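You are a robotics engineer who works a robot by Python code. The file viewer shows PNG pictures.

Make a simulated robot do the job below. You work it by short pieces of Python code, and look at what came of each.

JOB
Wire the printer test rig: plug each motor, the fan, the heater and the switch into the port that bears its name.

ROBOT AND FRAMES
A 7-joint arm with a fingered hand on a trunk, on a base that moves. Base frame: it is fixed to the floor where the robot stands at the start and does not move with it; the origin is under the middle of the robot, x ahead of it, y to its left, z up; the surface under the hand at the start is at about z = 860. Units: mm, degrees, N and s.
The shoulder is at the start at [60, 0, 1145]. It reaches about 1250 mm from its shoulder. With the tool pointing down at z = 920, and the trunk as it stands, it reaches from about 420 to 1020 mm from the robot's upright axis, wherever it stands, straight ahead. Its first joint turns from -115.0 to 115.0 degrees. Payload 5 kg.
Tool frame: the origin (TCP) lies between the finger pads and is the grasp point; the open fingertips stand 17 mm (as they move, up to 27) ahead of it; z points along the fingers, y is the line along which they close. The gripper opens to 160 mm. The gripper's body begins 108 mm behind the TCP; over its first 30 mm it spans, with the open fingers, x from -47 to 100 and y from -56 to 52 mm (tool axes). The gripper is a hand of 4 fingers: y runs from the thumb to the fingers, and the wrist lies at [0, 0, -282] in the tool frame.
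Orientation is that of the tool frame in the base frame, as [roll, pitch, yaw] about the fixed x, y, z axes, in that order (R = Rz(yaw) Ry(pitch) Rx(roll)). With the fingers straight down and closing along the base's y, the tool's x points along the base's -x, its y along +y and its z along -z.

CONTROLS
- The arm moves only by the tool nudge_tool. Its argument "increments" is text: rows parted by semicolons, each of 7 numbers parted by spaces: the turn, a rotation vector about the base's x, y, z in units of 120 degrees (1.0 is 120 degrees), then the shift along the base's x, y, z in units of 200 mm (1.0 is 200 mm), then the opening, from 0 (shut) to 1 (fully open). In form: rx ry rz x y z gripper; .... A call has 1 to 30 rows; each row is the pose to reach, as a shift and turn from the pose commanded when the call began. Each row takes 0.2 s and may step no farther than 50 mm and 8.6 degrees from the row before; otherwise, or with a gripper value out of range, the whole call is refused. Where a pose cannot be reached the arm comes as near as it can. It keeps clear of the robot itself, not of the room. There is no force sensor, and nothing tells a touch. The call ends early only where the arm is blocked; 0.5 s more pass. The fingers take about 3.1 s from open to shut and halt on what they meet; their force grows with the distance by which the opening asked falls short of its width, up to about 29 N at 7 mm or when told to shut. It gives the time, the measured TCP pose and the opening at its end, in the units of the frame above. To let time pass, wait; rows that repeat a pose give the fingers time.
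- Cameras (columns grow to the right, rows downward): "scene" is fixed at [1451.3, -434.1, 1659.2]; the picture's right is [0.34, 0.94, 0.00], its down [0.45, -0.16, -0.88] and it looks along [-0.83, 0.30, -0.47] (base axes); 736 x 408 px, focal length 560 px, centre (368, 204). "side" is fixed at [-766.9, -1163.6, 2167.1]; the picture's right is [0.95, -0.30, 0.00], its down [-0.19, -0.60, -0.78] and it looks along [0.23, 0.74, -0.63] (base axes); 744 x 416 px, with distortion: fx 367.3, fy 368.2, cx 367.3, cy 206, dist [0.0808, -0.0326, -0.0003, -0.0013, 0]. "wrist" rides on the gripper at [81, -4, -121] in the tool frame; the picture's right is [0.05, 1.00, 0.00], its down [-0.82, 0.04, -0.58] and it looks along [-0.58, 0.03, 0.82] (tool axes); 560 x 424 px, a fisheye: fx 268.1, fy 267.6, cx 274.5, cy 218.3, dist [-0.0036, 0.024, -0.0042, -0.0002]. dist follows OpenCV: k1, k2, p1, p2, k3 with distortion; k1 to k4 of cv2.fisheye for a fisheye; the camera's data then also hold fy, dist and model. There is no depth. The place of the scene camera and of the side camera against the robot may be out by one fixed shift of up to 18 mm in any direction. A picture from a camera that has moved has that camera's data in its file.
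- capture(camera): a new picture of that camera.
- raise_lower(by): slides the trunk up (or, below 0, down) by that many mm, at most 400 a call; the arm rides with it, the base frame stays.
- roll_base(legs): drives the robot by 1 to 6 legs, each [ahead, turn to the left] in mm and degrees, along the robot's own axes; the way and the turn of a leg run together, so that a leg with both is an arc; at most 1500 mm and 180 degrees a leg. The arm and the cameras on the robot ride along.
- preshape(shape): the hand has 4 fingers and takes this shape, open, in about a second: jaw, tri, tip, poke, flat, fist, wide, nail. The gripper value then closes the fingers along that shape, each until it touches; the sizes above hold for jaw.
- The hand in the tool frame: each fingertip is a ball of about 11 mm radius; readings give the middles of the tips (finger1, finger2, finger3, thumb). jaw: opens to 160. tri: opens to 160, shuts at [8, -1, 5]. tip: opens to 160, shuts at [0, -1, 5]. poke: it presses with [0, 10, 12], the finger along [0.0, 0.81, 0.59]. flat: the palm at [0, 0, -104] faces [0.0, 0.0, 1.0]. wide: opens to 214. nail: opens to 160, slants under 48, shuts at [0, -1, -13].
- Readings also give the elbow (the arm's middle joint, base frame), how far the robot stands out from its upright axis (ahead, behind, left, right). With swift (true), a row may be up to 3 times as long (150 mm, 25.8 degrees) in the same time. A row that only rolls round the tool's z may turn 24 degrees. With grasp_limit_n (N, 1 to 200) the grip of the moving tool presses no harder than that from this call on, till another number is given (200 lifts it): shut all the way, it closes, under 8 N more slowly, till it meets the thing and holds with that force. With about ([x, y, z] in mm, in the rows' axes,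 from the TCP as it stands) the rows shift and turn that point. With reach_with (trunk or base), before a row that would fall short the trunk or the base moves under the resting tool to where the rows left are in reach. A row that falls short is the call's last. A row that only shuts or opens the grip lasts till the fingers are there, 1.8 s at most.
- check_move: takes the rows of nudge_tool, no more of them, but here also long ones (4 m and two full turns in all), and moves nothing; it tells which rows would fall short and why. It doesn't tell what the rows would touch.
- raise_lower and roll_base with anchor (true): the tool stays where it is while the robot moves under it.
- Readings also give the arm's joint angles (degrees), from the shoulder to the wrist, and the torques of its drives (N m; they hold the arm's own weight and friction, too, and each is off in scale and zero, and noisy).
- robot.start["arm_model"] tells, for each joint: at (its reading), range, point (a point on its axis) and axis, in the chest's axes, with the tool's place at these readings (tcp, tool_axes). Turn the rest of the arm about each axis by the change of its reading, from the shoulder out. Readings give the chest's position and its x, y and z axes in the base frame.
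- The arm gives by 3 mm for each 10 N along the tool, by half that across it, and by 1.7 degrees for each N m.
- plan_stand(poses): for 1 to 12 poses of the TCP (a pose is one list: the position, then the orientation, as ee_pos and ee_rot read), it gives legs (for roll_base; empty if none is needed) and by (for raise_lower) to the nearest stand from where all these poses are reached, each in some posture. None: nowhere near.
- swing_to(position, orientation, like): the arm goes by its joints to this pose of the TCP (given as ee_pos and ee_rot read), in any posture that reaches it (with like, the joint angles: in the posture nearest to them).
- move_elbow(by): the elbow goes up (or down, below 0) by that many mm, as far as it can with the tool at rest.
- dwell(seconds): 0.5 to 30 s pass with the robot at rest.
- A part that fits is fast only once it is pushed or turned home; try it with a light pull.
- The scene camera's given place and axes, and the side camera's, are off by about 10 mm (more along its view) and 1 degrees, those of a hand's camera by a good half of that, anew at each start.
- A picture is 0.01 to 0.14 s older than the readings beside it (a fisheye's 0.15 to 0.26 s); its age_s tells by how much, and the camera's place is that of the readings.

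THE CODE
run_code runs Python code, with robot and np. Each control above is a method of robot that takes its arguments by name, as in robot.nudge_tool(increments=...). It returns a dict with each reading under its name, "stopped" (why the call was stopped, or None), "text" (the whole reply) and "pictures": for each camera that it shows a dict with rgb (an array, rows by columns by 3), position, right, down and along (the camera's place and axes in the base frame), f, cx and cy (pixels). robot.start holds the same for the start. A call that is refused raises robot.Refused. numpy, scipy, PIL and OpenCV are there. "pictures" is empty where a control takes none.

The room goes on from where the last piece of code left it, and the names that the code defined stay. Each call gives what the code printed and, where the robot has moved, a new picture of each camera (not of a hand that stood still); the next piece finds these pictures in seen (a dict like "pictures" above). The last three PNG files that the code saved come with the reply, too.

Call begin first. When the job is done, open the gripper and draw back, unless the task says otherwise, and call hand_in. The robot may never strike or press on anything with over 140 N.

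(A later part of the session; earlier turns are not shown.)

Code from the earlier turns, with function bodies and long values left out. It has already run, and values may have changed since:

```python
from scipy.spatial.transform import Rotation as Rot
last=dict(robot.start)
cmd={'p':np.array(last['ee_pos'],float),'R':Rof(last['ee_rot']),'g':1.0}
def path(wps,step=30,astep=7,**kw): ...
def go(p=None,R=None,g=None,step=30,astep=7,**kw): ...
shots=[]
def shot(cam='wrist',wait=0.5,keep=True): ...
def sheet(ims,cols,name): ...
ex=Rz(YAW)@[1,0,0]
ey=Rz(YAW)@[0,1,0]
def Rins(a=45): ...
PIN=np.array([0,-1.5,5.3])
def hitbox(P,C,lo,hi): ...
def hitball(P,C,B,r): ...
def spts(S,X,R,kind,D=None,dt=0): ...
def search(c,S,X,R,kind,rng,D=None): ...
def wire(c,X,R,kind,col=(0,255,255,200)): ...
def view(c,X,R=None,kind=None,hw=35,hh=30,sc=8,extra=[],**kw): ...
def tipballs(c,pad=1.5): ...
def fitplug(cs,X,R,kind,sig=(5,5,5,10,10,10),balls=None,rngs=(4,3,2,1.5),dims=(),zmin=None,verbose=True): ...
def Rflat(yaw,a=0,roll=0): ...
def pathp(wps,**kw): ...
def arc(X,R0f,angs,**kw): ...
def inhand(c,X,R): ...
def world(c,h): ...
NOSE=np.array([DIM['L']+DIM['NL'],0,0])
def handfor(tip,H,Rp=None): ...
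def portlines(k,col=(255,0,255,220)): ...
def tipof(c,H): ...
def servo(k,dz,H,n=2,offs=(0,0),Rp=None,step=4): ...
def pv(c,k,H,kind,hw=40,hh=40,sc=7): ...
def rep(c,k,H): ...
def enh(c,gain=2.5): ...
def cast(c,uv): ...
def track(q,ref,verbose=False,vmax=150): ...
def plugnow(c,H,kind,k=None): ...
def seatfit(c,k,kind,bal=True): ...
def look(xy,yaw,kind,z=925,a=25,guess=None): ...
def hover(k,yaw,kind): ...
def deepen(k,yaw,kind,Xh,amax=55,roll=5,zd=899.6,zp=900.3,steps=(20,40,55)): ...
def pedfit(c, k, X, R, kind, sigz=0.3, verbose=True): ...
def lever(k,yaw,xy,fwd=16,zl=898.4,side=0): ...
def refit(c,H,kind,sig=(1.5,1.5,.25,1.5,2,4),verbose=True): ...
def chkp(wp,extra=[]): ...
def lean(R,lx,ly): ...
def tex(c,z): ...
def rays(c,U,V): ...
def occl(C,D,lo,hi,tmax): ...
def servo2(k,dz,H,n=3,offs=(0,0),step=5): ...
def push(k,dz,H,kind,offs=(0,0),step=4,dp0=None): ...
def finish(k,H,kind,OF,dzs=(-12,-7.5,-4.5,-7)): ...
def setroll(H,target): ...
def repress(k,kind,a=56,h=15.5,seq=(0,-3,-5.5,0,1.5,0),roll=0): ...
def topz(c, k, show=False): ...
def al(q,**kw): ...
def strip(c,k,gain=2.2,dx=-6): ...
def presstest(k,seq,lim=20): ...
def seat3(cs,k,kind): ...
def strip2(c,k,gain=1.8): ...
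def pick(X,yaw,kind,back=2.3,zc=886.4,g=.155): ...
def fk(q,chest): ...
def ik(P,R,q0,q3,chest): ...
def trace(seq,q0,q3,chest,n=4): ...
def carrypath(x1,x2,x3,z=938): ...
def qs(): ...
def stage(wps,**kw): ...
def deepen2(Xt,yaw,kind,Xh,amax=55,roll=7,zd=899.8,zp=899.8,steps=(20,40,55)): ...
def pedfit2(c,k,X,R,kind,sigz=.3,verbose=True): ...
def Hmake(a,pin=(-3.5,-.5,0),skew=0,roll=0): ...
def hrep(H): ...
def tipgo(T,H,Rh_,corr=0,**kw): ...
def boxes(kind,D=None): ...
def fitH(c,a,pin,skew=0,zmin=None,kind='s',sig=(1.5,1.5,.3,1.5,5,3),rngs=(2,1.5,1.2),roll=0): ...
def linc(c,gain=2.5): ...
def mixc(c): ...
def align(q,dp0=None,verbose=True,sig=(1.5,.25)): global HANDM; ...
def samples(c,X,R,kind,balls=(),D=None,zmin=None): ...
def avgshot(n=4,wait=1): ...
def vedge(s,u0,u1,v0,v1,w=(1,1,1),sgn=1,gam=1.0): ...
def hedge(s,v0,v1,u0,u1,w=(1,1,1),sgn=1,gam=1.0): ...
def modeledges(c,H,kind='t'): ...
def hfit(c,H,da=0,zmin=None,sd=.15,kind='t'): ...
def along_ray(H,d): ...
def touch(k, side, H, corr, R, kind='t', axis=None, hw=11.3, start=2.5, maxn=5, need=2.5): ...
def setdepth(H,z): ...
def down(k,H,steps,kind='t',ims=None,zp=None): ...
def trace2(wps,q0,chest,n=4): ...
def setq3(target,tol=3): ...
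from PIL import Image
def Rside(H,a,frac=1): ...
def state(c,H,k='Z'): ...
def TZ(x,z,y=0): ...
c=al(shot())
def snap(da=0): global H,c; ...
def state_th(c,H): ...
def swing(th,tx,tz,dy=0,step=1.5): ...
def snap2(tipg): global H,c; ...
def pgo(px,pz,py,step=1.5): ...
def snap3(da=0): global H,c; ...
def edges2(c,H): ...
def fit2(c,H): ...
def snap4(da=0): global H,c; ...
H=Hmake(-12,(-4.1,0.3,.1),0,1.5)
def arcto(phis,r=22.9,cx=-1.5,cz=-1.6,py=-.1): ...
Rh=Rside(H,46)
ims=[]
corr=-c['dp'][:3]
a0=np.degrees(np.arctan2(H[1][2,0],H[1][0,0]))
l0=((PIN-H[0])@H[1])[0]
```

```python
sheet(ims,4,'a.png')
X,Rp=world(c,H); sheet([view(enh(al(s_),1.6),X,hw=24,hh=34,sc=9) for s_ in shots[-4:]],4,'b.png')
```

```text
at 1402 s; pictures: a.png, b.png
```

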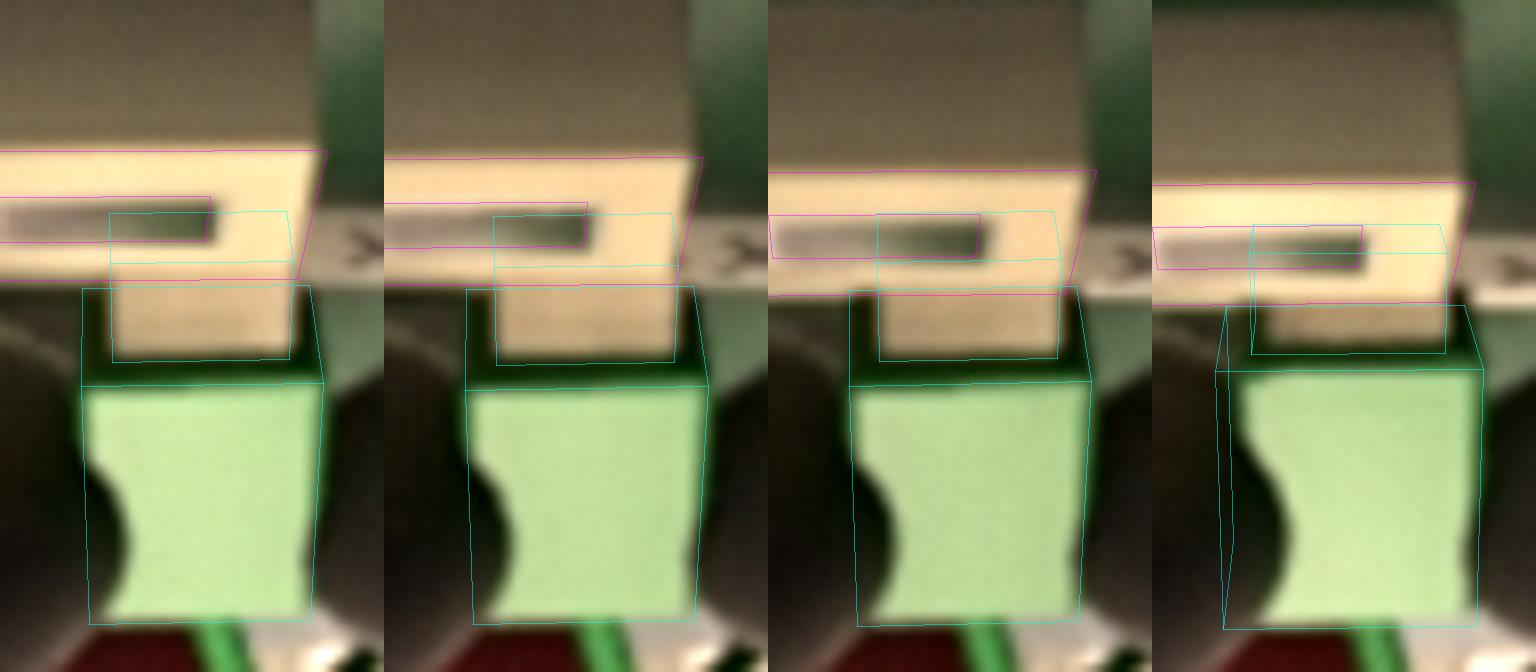

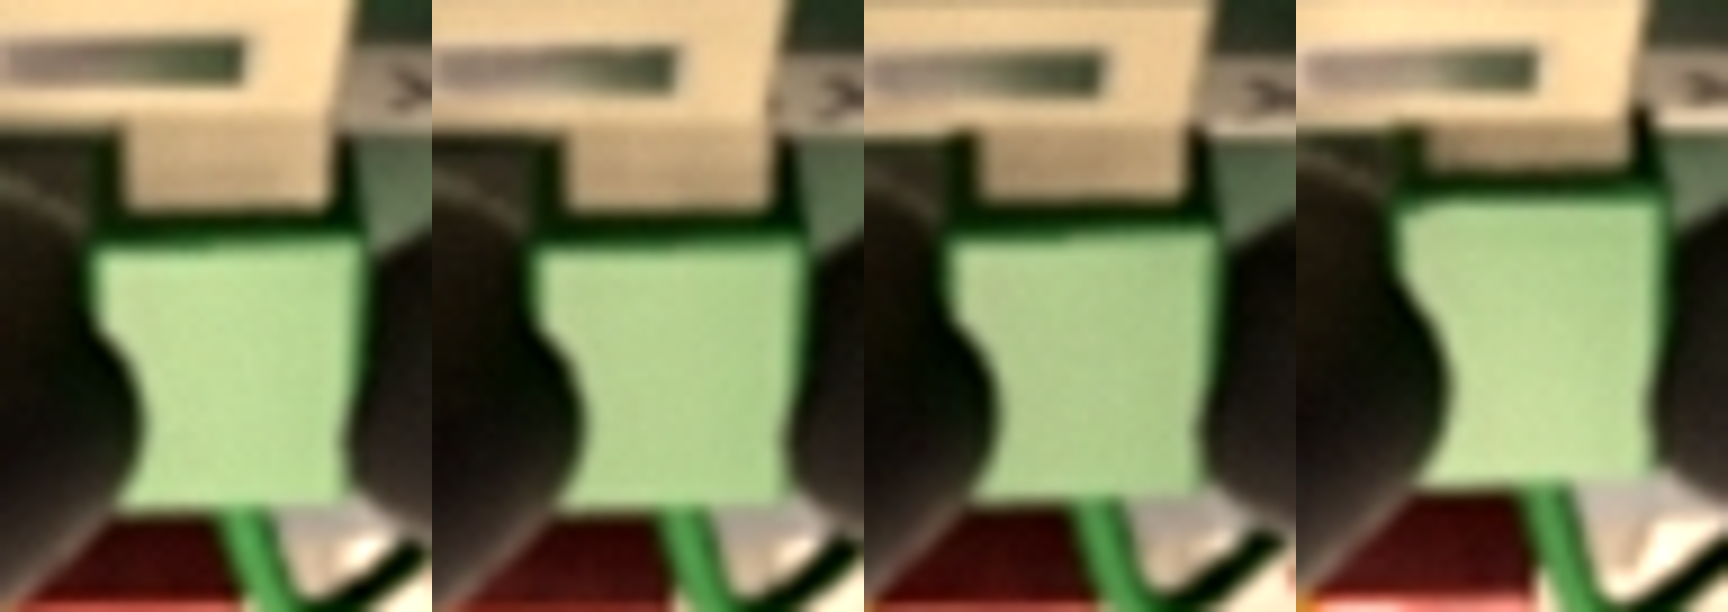

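```python
ims=[]; corr=-c['dp'][:3]*[1,0,1]+[0,-.85,0]
def hookp(th,L=22.1,tz=-5.3,wall=9.6):
    t=np.radians(th); s,co=np.sin(t),np.cos(t)
    if th>=0: tx=wall+max(2.2*co,3.2*co-2*s)
    else:
        ss=(-tz-3.2*s)/co; tx=wall-ss*s+3.2*co
    return tx+L*s,tz+L*co
def hookto(ths,py=6.3,**kw): return path([(TZ(*hookp(t,**kw),py)+corr-Rh@PIN,Rh,None) for t in ths],step=4)
print([np.round(hookp(t),1) for t in (47,40,32,24,16,8,0,-8,-14)])
hookto([42,36,30,24])
c=align(shot(),shots[-2]['dp'],verbose=False,sig=(3,.3))
for a in (16,22):
    H=fitH(c,a,(-3.8,.6,.1),2.4,kind='m',zmin=893.5,roll=2,sig=(1.5,1.5,.05,1.5,3,2),rngs=(2,1.5,1)); state(c,H); ims.append(pv(enh(c,2),'Z',H,'m',hw=26,hh=42,sc=8))
X,Rp=world(c,H); ims.append(view(enh(c,2),X+Rp@[10,0,0],hw=26,hh=42,sc=8)); sheet(ims,4,'a.png')
```

```text
[array([27.3,  9.8]), array([25.5, 11.6]), array([23.2, 13.4]), array([20.7, 14.9]), array([18.2, 15.9]), array([15.6, 16.6]), array([12.8, 16.8]), array([10.5, 16.6]), array([ 8.9, 16.1])]
alpha 17.3 skew -3.6 roll 2.1 pinch [-3.34  0.65  0.02]
  theta 28.8  tip [11.08  6.29 -4.67] side normal err x,z deg [-0.5  1.8] pinch rel [21.5  6.1 14.3] dp [ 1.08  0.7  -1.53] gap 10.9
alpha 21.1 skew -3.8 roll 2.1 pinch [-3.07  0.74  0.15]
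  theta 25.0  tip [12.58  6.36 -5.13] side normal err x,z deg [-0.7  1.9] pinch rel [21.5  6.1 14.3] dp [ 1.08  0.7  -1.53] gap 10.9
at 1404 s; pictures: scene, wrist, side, a.png
```

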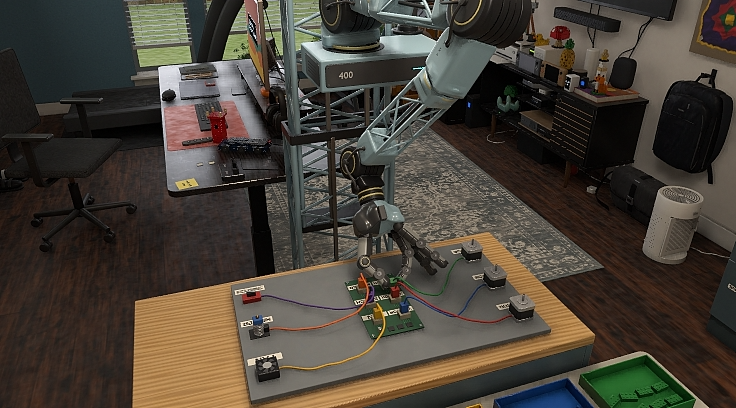

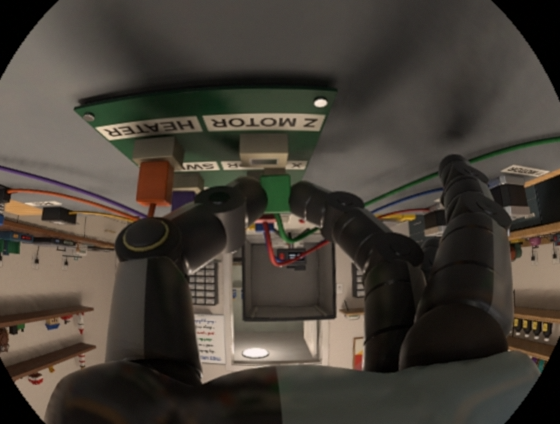

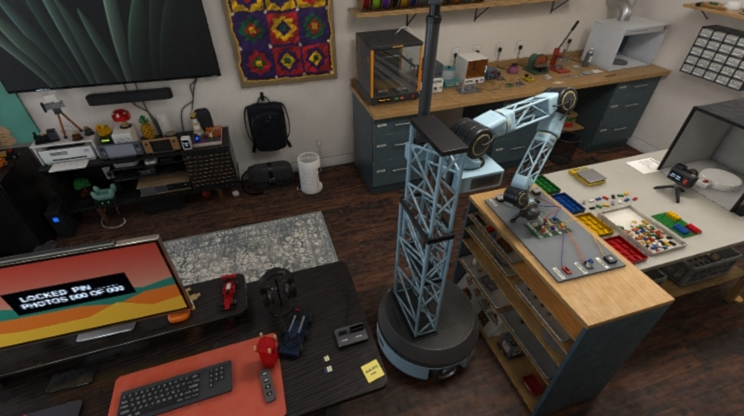

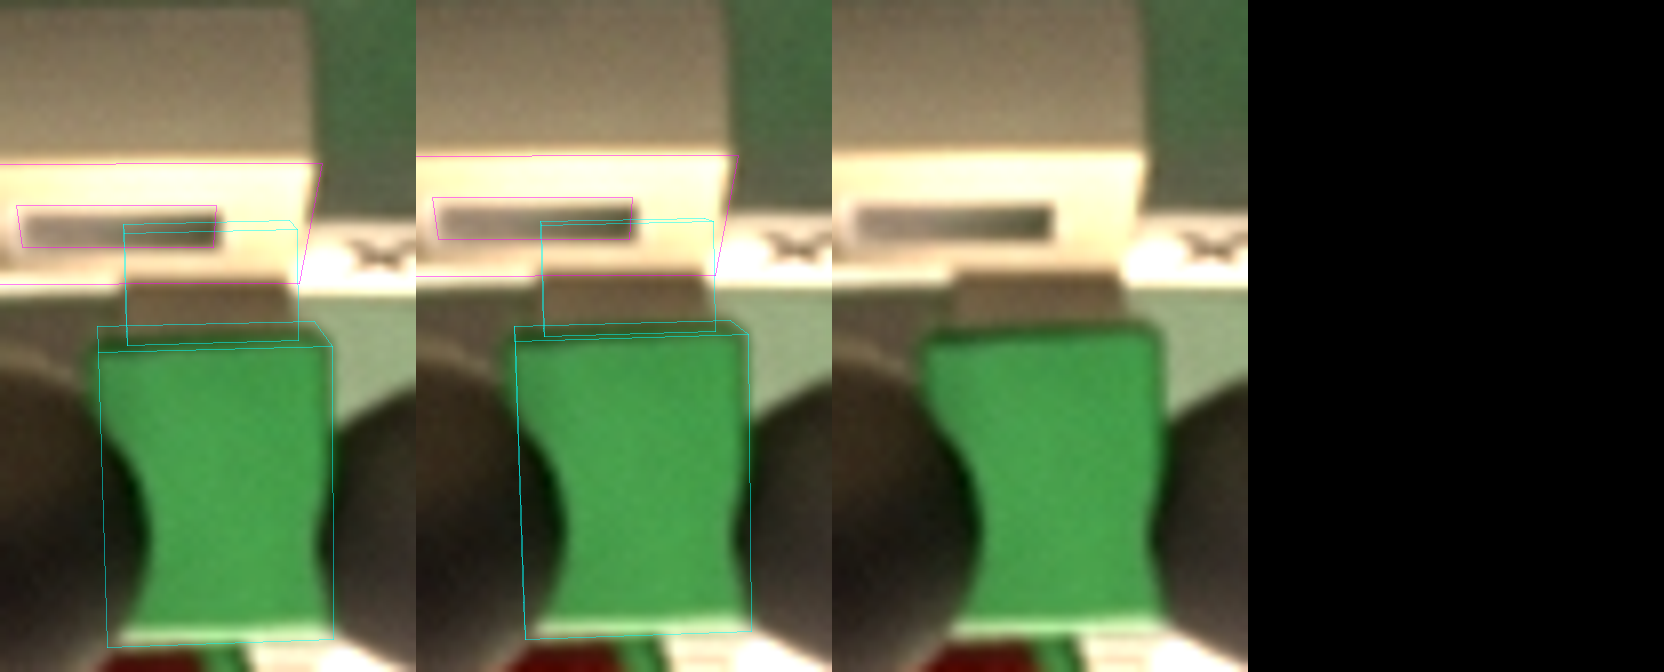

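```python
idx=[i for i,s in enumerate(shots) if s['gap']<16]
# group into runs
runs=[];
for i in idx:
    if runs and i-runs[-1][-1]<=1: runs[-1].append(i)
    else: runs.append([i])
for r in runs: print(r[0],r[-1],np.round(shots[r[0]]['tp']),np.round(shots[r[-1]]['tp']),[shots[i]['gap'] for i in r][::max(1,len(r)//10)])
```

```text
27 29 [ 627. -293.  896.] [ 628. -296.  907.] [12.1, 6.7, 0.0]
33 35 [ 630. -293.  896.] [ 631. -293.  898.] [15.1, 10.3, 10.2]
42 47 [ 628. -297.  876.] [ 612. -129.  893.] [13.6, 13.4, 13.4, 13.4, 13.4, 13.4]
49 50 [ 612. -129.  893.] [ 612. -129.  900.] [14.4, 14.4]
61 61 [ 629. -300.  910.] [ 629. -300.  910.] [15.5]
68 72 [ 610. -133.  907.] [ 610. -134.  903.] [15.6, 13.9, 13.3, 9.6, 8.6]
74 91 [ 610. -134.  903.] [ 606. -132.  909.] [12.3, 12.3, 9.9, 9.9, 9.9, 9.9, 10.3, 10.3, 10.3, 10.6, 10.4, 10.5, 10.5, 10.5, 10.5, 11.0, 10.9, 11.3]
95 101 [ 609. -130.  911.] [ 607. -131.  912.] [14.1, 13.7, 13.7, 13.4, 13.3, 12.7, 12.7]
106 129 [526.  95. 894.] [609. -72. 909.] [15.5, 14.7, 14.4, 12.5, 10.5, 11.2, 11.2, 11.2, 11.2, 11.6, 12.5, 11.7]
136 157 [642.  92. 894.] [553. -73. 909.] [13.4, 12.9, 12.7, 13.1, 10.1, 10.1, 8.5, 8.5, 8.0, 8.4, 8.2]
160 165 [554. -70. 914.] [554. -70. 913.] [12.5, 12.6, 13.0, 12.3, 12.4, 12.4]
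168 173 [553. -70. 912.] [554. -69. 911.] [12.3, 12.4, 12.9, 12.3, 12.0, 12.0]
176 181 [555. -69. 913.] [554. -71. 912.] [13.0, 13.1, 13.3, 13.8, 13.7, 13.2]
184 189 [554. -71. 913.] [553. -71. 912.] [14.9, 14.6, 14.1, 14.2, 14.5, 14.3]
195 202 [613. -77. 912.] [613. -76. 913.] [9.4, 9.5, 9.6, 9.8, 9.8, 9.8, 9.7, 9.6]
204 207 [613. -76. 912.] [613. -76. 911.] [7.3, 7.5, 8.8, 8.3]
213 220 [ 609. -134.  913.] [ 610. -133.  913.] [6.7, 7.1, 7.1, 7.2, 6.8, 6.6, 7.5, 7.4]
226 278 [ 399. -290.  893.] [ 422. -121.  894.] [14.9, 15.5, 7.8, 8.0, 8.2, 7.5, 8.7, 8.6, 8.1, 7.2, 8.7]
285 343 [ 425. -127.  894.] [ 556. -133.  913.] [9.8, 9.0, 7.2, 7.2, 7.2, 5.8, 5.2, 5.3, 5.0, 5.0, 6.4, 4.6]
350 382 [ 527. -308.  894.] [ 494. -125.  910.] [12.6, 12.3, 12.6, 12.0, 12.0, 12.0, 12.0, 12.0, 12.0, 12.1, 10.6]
385 390 [ 499. -127.  913.] [ 498. -127.  911.] [13.8, 13.9, 14.3, 14.4, 14.3, 14.4]
395 396 [ 498. -128.  914.] [ 498. -128.  912.] [15.8, 15.7]
405 436 [410.  96. 894.] [520. -64. 912.] [15.4, 13.8, 12.3, 11.1, 11.9, 12.0, 11.0, 10.9, 10.9, 10.9, 10.9]
at 1404 s; pictures: none, as the robot has not moved
```

```python
from PIL import ImageDraw
out=[]
for i in [108,115,124,129,138,146,152,157,162,352,365,378,406,410,414,418,426,436]:
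    s=shots[i]; im=Image.fromarray(np.clip(s['rgb'][155:225,250:302].astype(float)*2-15,0,255).astype(np.uint8)).resize((52*6,70*6),Image.BICUBIC); ImageDraw.Draw(im).text((4,4),'%d gap %.1f'%(i,s['gap']),fill=(255,0,255)); out.append(im)
sheet(out,6,'a.png')
```

```text
at 1404 s; pictures: a.png
```

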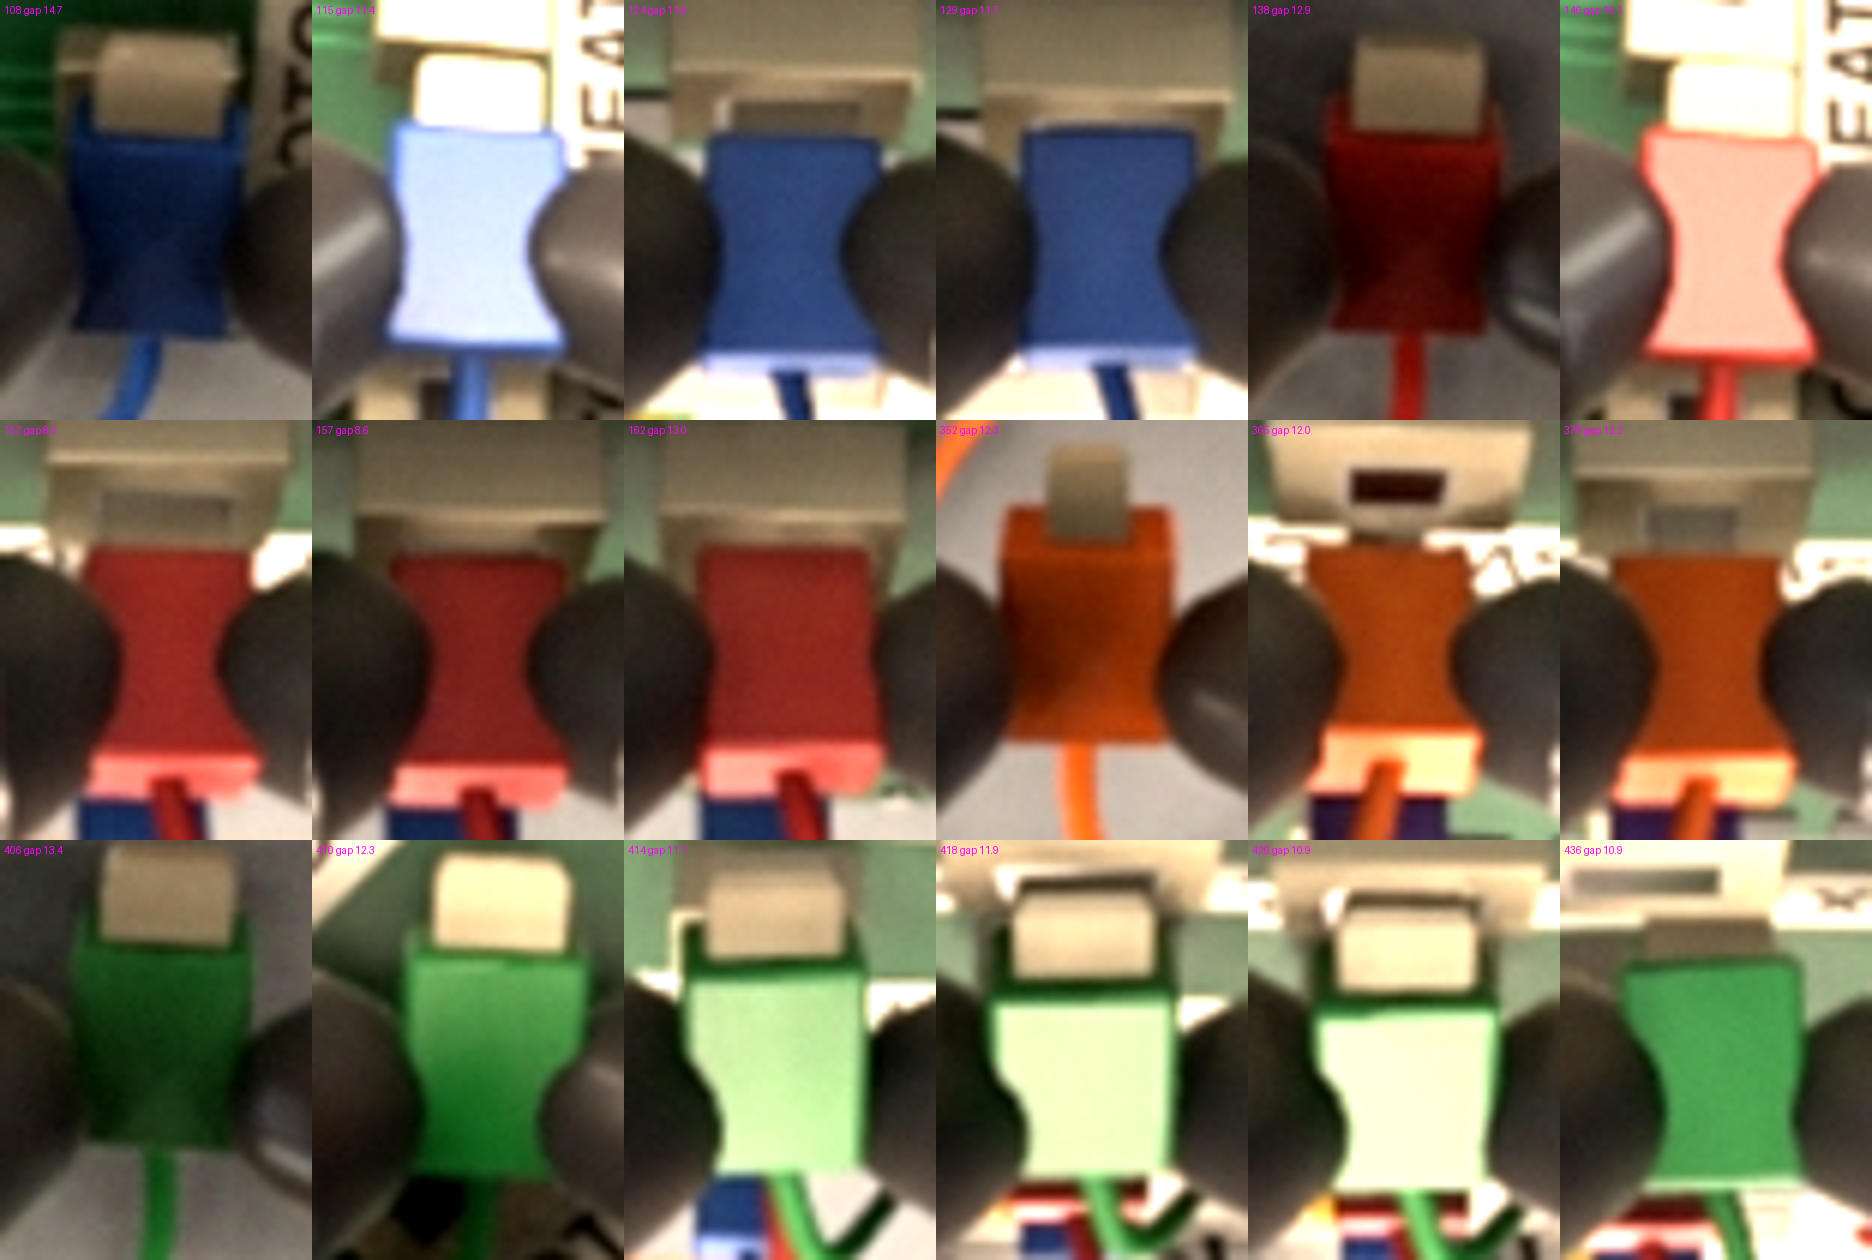

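```python
ims=[]; corr=-c['dp'][:3]*[1,0,1]+[0,-.85,0]
def look5(a,pinx=-3.2,sk=3.5,sig=(1.5,1.5,.05,1.5,4,2)):
    global c,H
    c=align(shot(),shots[-2]['dp'],verbose=False,sig=(3,.3))
    H=fitH(c,a,(pinx,.7,.1),sk,kind='m',zmin=893.5,roll=2,sig=sig,rngs=(2.5,2,1.5,1)); r=state(c,H); ims.append(pv(enh(c,2),'Z',H,'m',hw=26,hh=42,sc=8)); return r
hookto([18,12,6,0],L=21.5,tz=-5); look5(45)
hookto([-5,-10],L=21.5,tz=-5); look5(55)
sheet(ims,4,'a.png')
```

```text
alpha 45.9 skew -5.8 roll 2.0 pinch [-2.75  0.43  0.05]
  theta 0.3  tip [13.06  5.25 -4.04] side normal err x,z deg [-2.5  3.5] pinch rel [13.1  6.1 17. ] dp [ 1.39  0.68 -1.03] gap 10.9
alpha 49.9 skew -6.1 roll 1.9 pinch [-2.64  0.39  0.33]
  theta -3.9  tip [11.92  4.99 -4.39] side normal err x,z deg [-2.8  3.6] pinch rel [10.2  6.  16.5] dp [ 1.26  0.58 -1.25] gap 10.9
at 1407 s; pictures: scene, wrist, side, a.png
```

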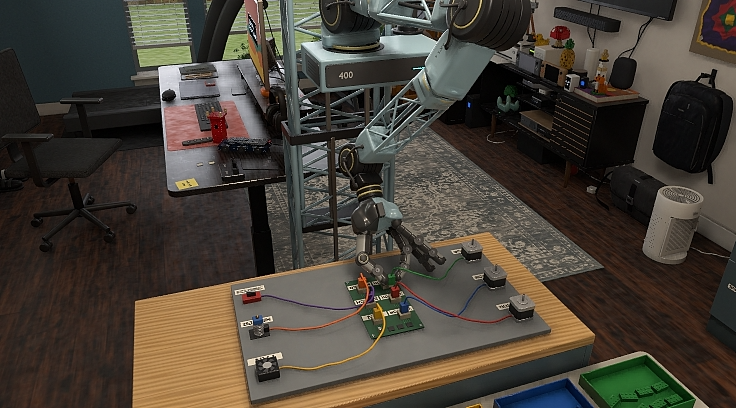

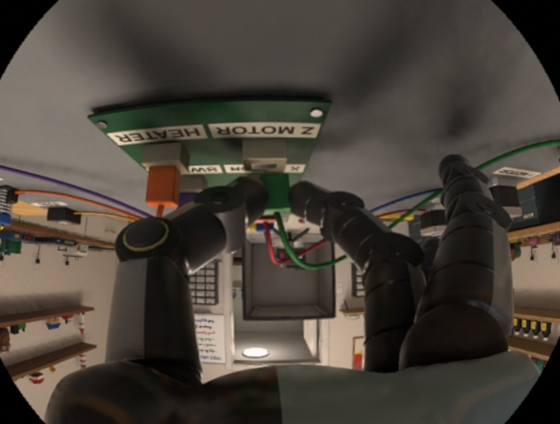

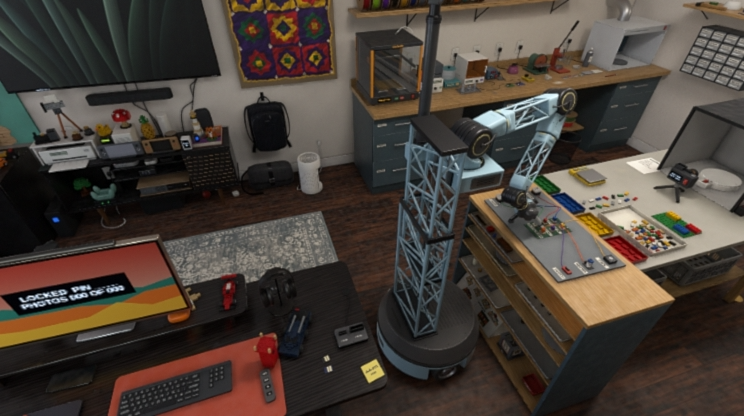

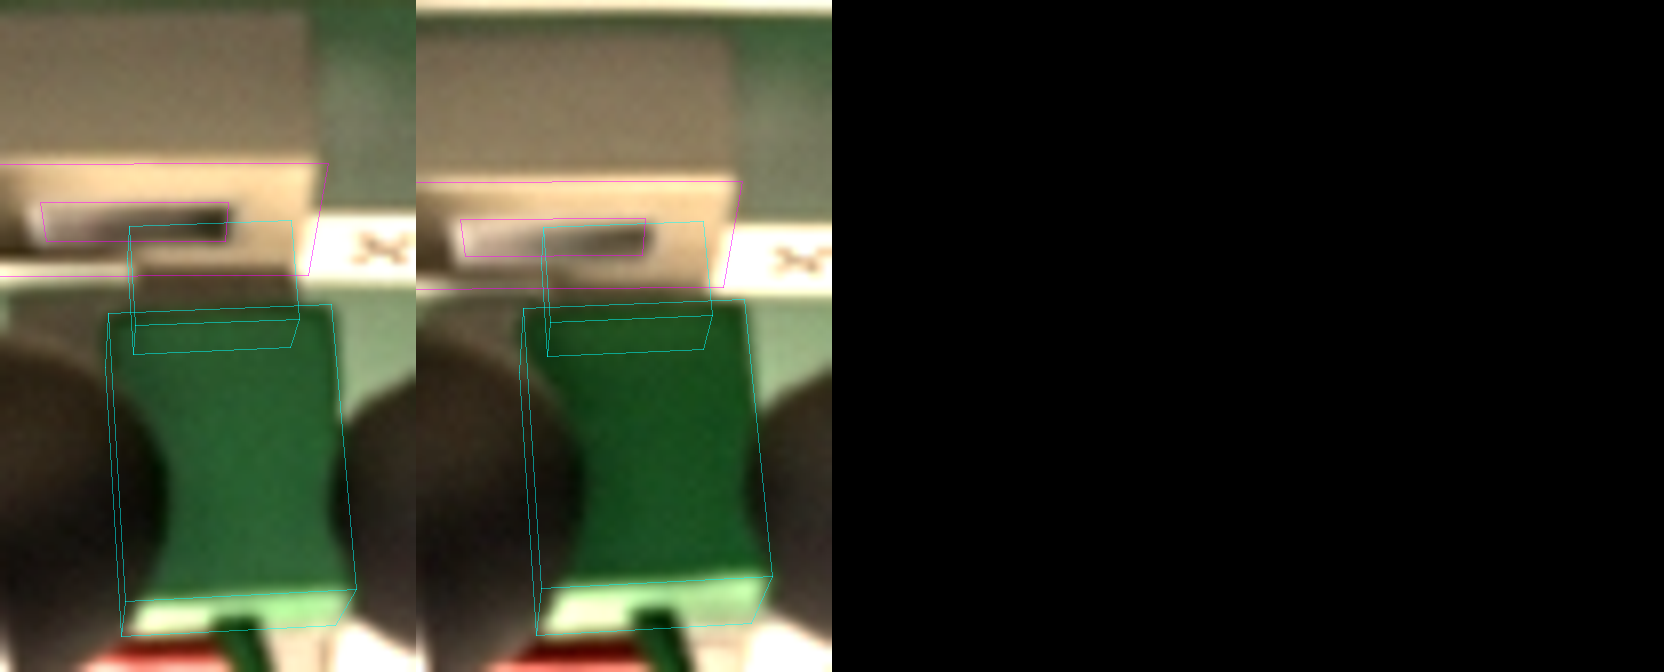

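```python
ims=[]; corr=-c['dp'][:3]
Hn=Hmake(48,(-2.5,.4,.2),5.5,2); Rn=Rside(Hn,46,.85); print(np.degrees(Rot.from_matrix(Rn@Rins(46).T).as_rotvec()))
off=Hn[0]+Hn[1]@NOSE
wps=[(TZ(7.6,16.3,6)+corr-Rh@PIN,Rh,None),(TZ(9.8,17.2,6)+corr-Rh@PIN,Rh,None),(TZ(10.5,24.5,5.5)+corr-Rh@PIN,Rh,None),(TZ(.5,3.2,0)+corr*[.4,1,1]-Rn@off,Rn,None)]
path(wps,step=8,astep=3); Rh=Rn
c=align(shot(wait=0),shots[-2]['dp'],verbose=False,sig=(3,.3))
H=fitH(c,47,(-2.5,.4,.2),5.5,kind='m',zmin=893.5,roll=2,sig=(1.5,1.5,.05,1.5,5,2),rngs=(2.5,2,1.5,1)); state(c,H); ims.append(pv(enh(c,2.2),'Z',H,'m',hw=26,hh=42,sc=9))
X,Rp=world(c,H); ims.append(view(enh(c,2.2),X+Rp@[10,0,0],hw=26,hh=42,sc=9)); sheet(ims,4,'a.png')
```

```text
[ 4.61 -0.12  1.86]
alpha 51.5 skew -6.2 roll 1.3 pinch [-2.49  0.52  0.01]
  theta -5.6  tip [2.72 0.33 3.72] side normal err x,z deg [-0.   1.7] pinch rel [ 0.7  0.4 24.4] dp [ 1.67  1.08 -0.82] gap 10.4
at 1409 s; pictures: scene, wrist, side, a.png
```

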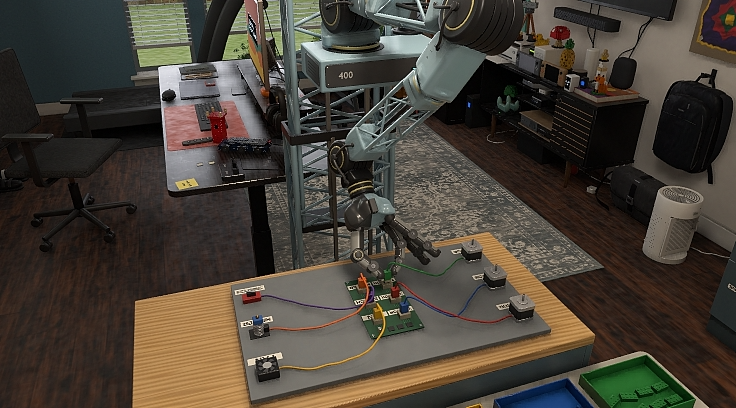

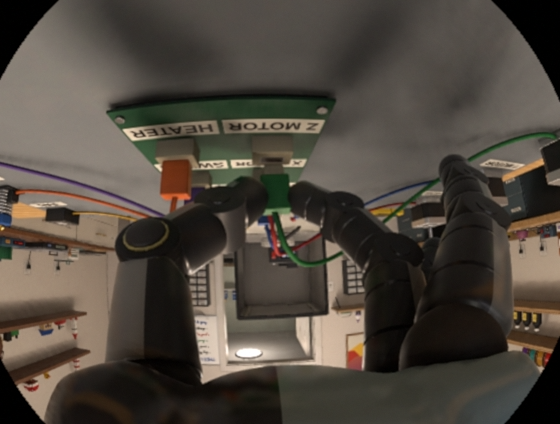

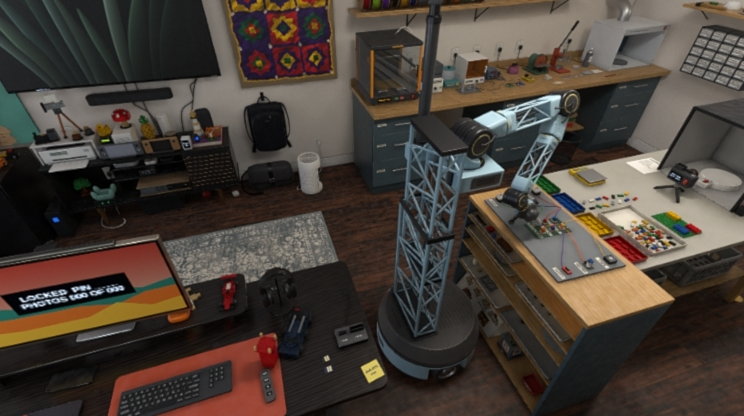

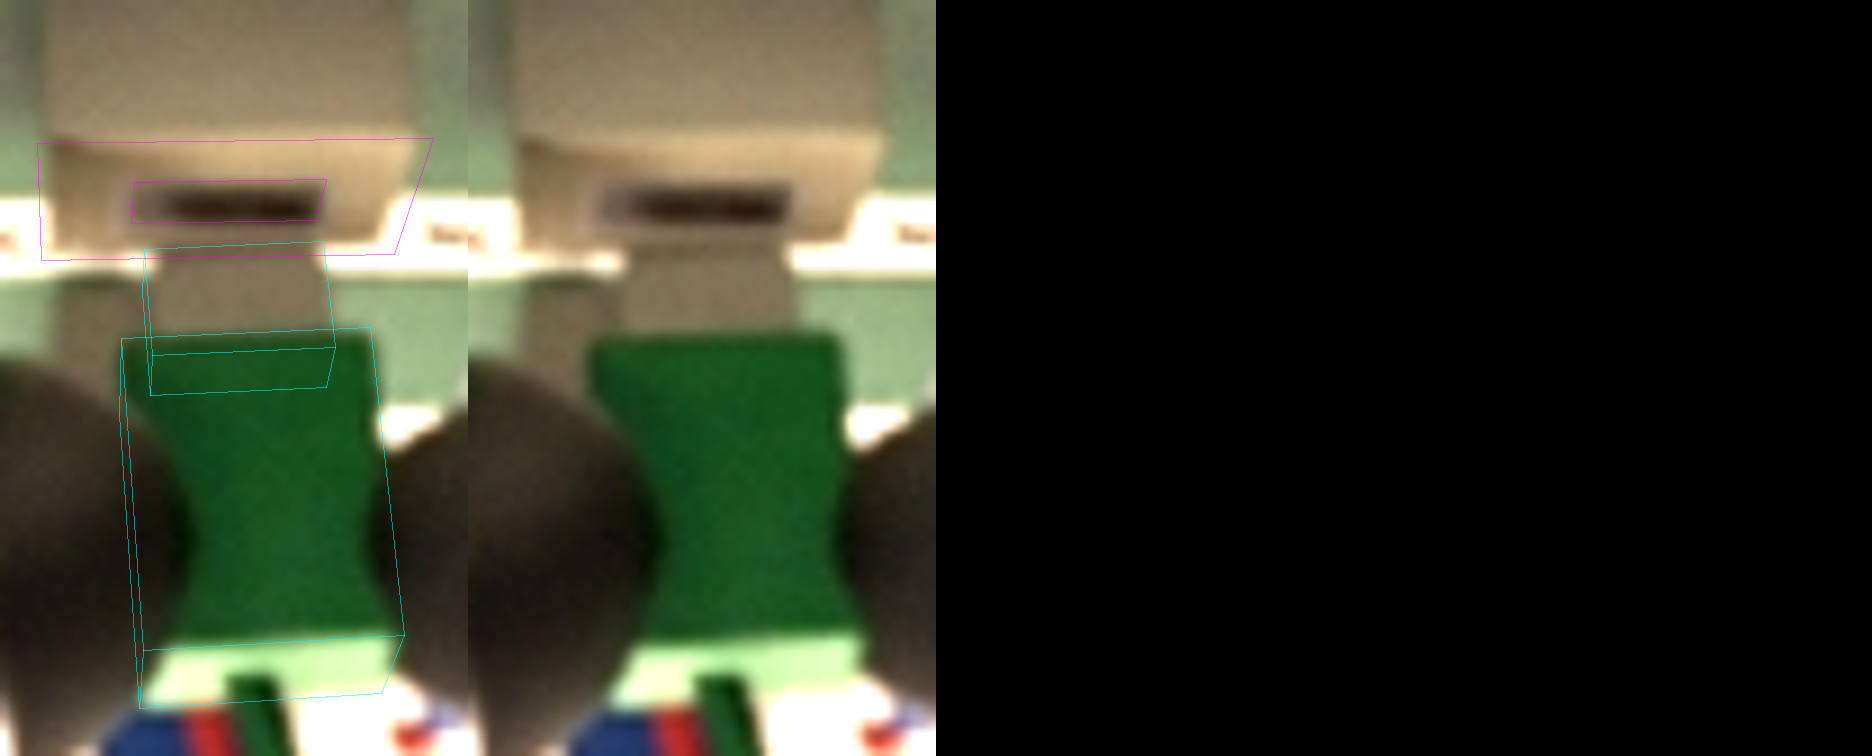

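```python
ims=[]; corr=-c['dp'][:3]
def look6(da=0):
    global c,H
    c=align(shot(wait=0),shots[-2]['dp'],verbose=False,sig=(3,.3))
    H=hfit(c,H,da,893.5,sd=.05,kind='m'); r=state(c,H); print('    ',last['joint torques'][1:4]); ims.append(pv(enh(c,2.2),'Z',H,'m',hw=24,hh=40,sc=8)); return r
Rh=Rside(H,47,.9)
tipgo(TZ(.6,1.6,-.2),H,Rh,corr,step=2,astep=2)
th,e=look6(-1)
go(cmd['p']+ex*(.5-e[0])+ey*(-.15-e[1])+[0,0,.3-e[2]],step=2); go(cmd['p']+[0,0,-2.6],step=1.3)
th,e=look6(-1)
sheet(ims,4,'a.png')
```

```text
alpha 51.7 skew -6.0 roll 1.2 pinch [-2.47  0.46 -0.04]
  theta -4.9  tip [ 1.08 -0.24  1.84] side normal err x,z deg [-0.1  0.5] pinch rel [-0.7 -0.5 22.5] dp [ 2.06  1.05 -0.61] gap 10.4
     [-32.52, -5.18, 7.81]
alpha 51.3 skew -4.8 roll 1.1 pinch [-1.73  0.04 -0.06]
  theta -4.3  tip [ 0.83 -0.37 -1.16] side normal err x,z deg [ 0.1 -0.5] pinch rel [-0.6 -0.6 18.8] dp [ 2.71  0.9  -0.2 ] gap 11.0
     [-32.07, -4.52, 8.09]
at 1411 s; pictures: scene, wrist, side, a.png
```

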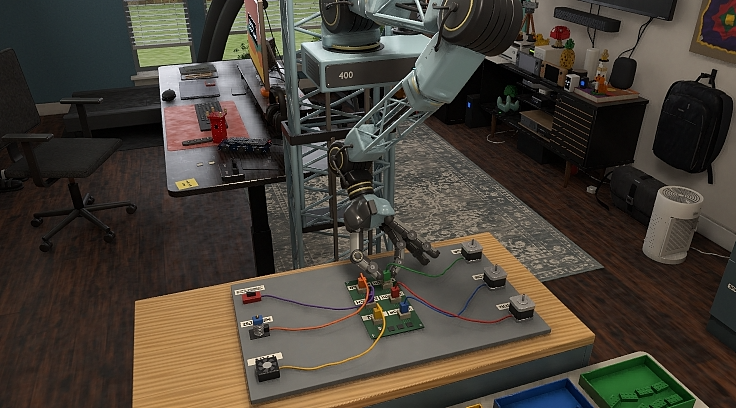

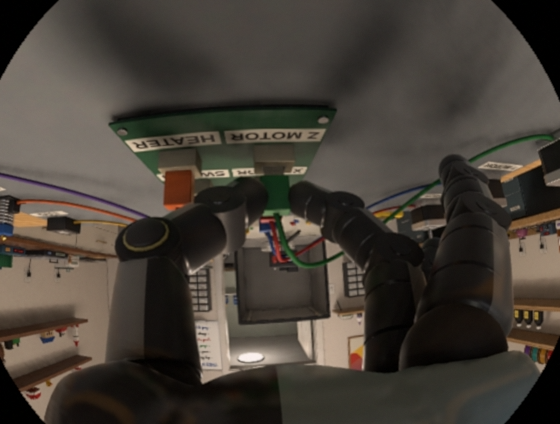

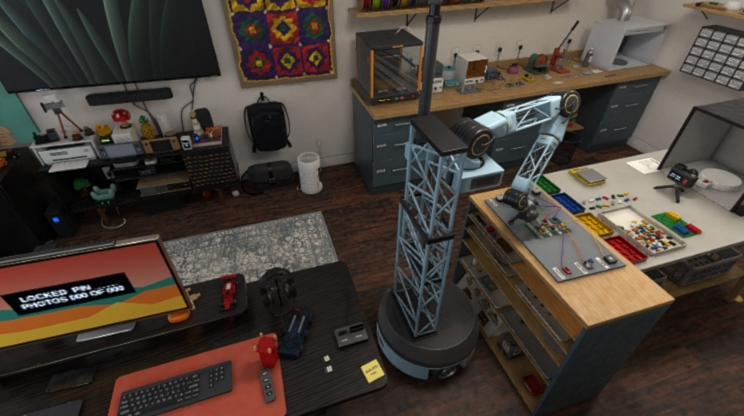

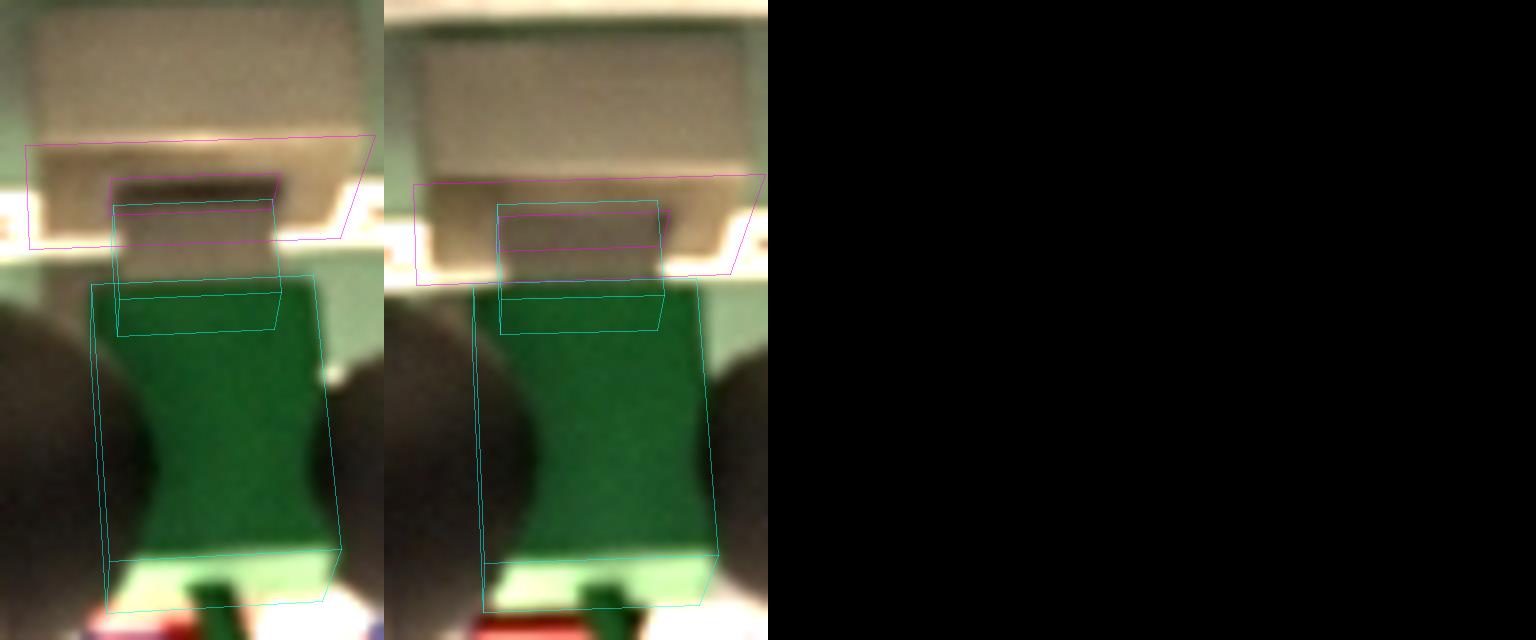

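```python
ims=[]
p0=cmd['p'].copy()
path([(p0+[0,0,1.0],None,None),(p0-ex*1.1+ey*.25+[0,0,.8],None,None),(p0-ex*1.1+ey*.25+[0,0,-.2],None,None),(p0-ex*1.1+ey*.25+[0,0,-1.1],None,None)],step=2)
th,e=look6(0)
sheet(ims,4,'a.png')
```

```text
alpha 55.2 skew -4.6 roll 0.6 pinch [ 0.01 -0.18 -0.06]
  theta -7.9  tip [-0.34 -0.29 -0.75] side normal err x,z deg [ 0.2 -0.6] pinch rel [-2.8 -0.3 17.4] dp [ 1.61  0.96 -0.52] gap 11.0
     [-32.37, -5.93, 8.16]
at 1412 s; pictures: scene, wrist, side, a.png
```

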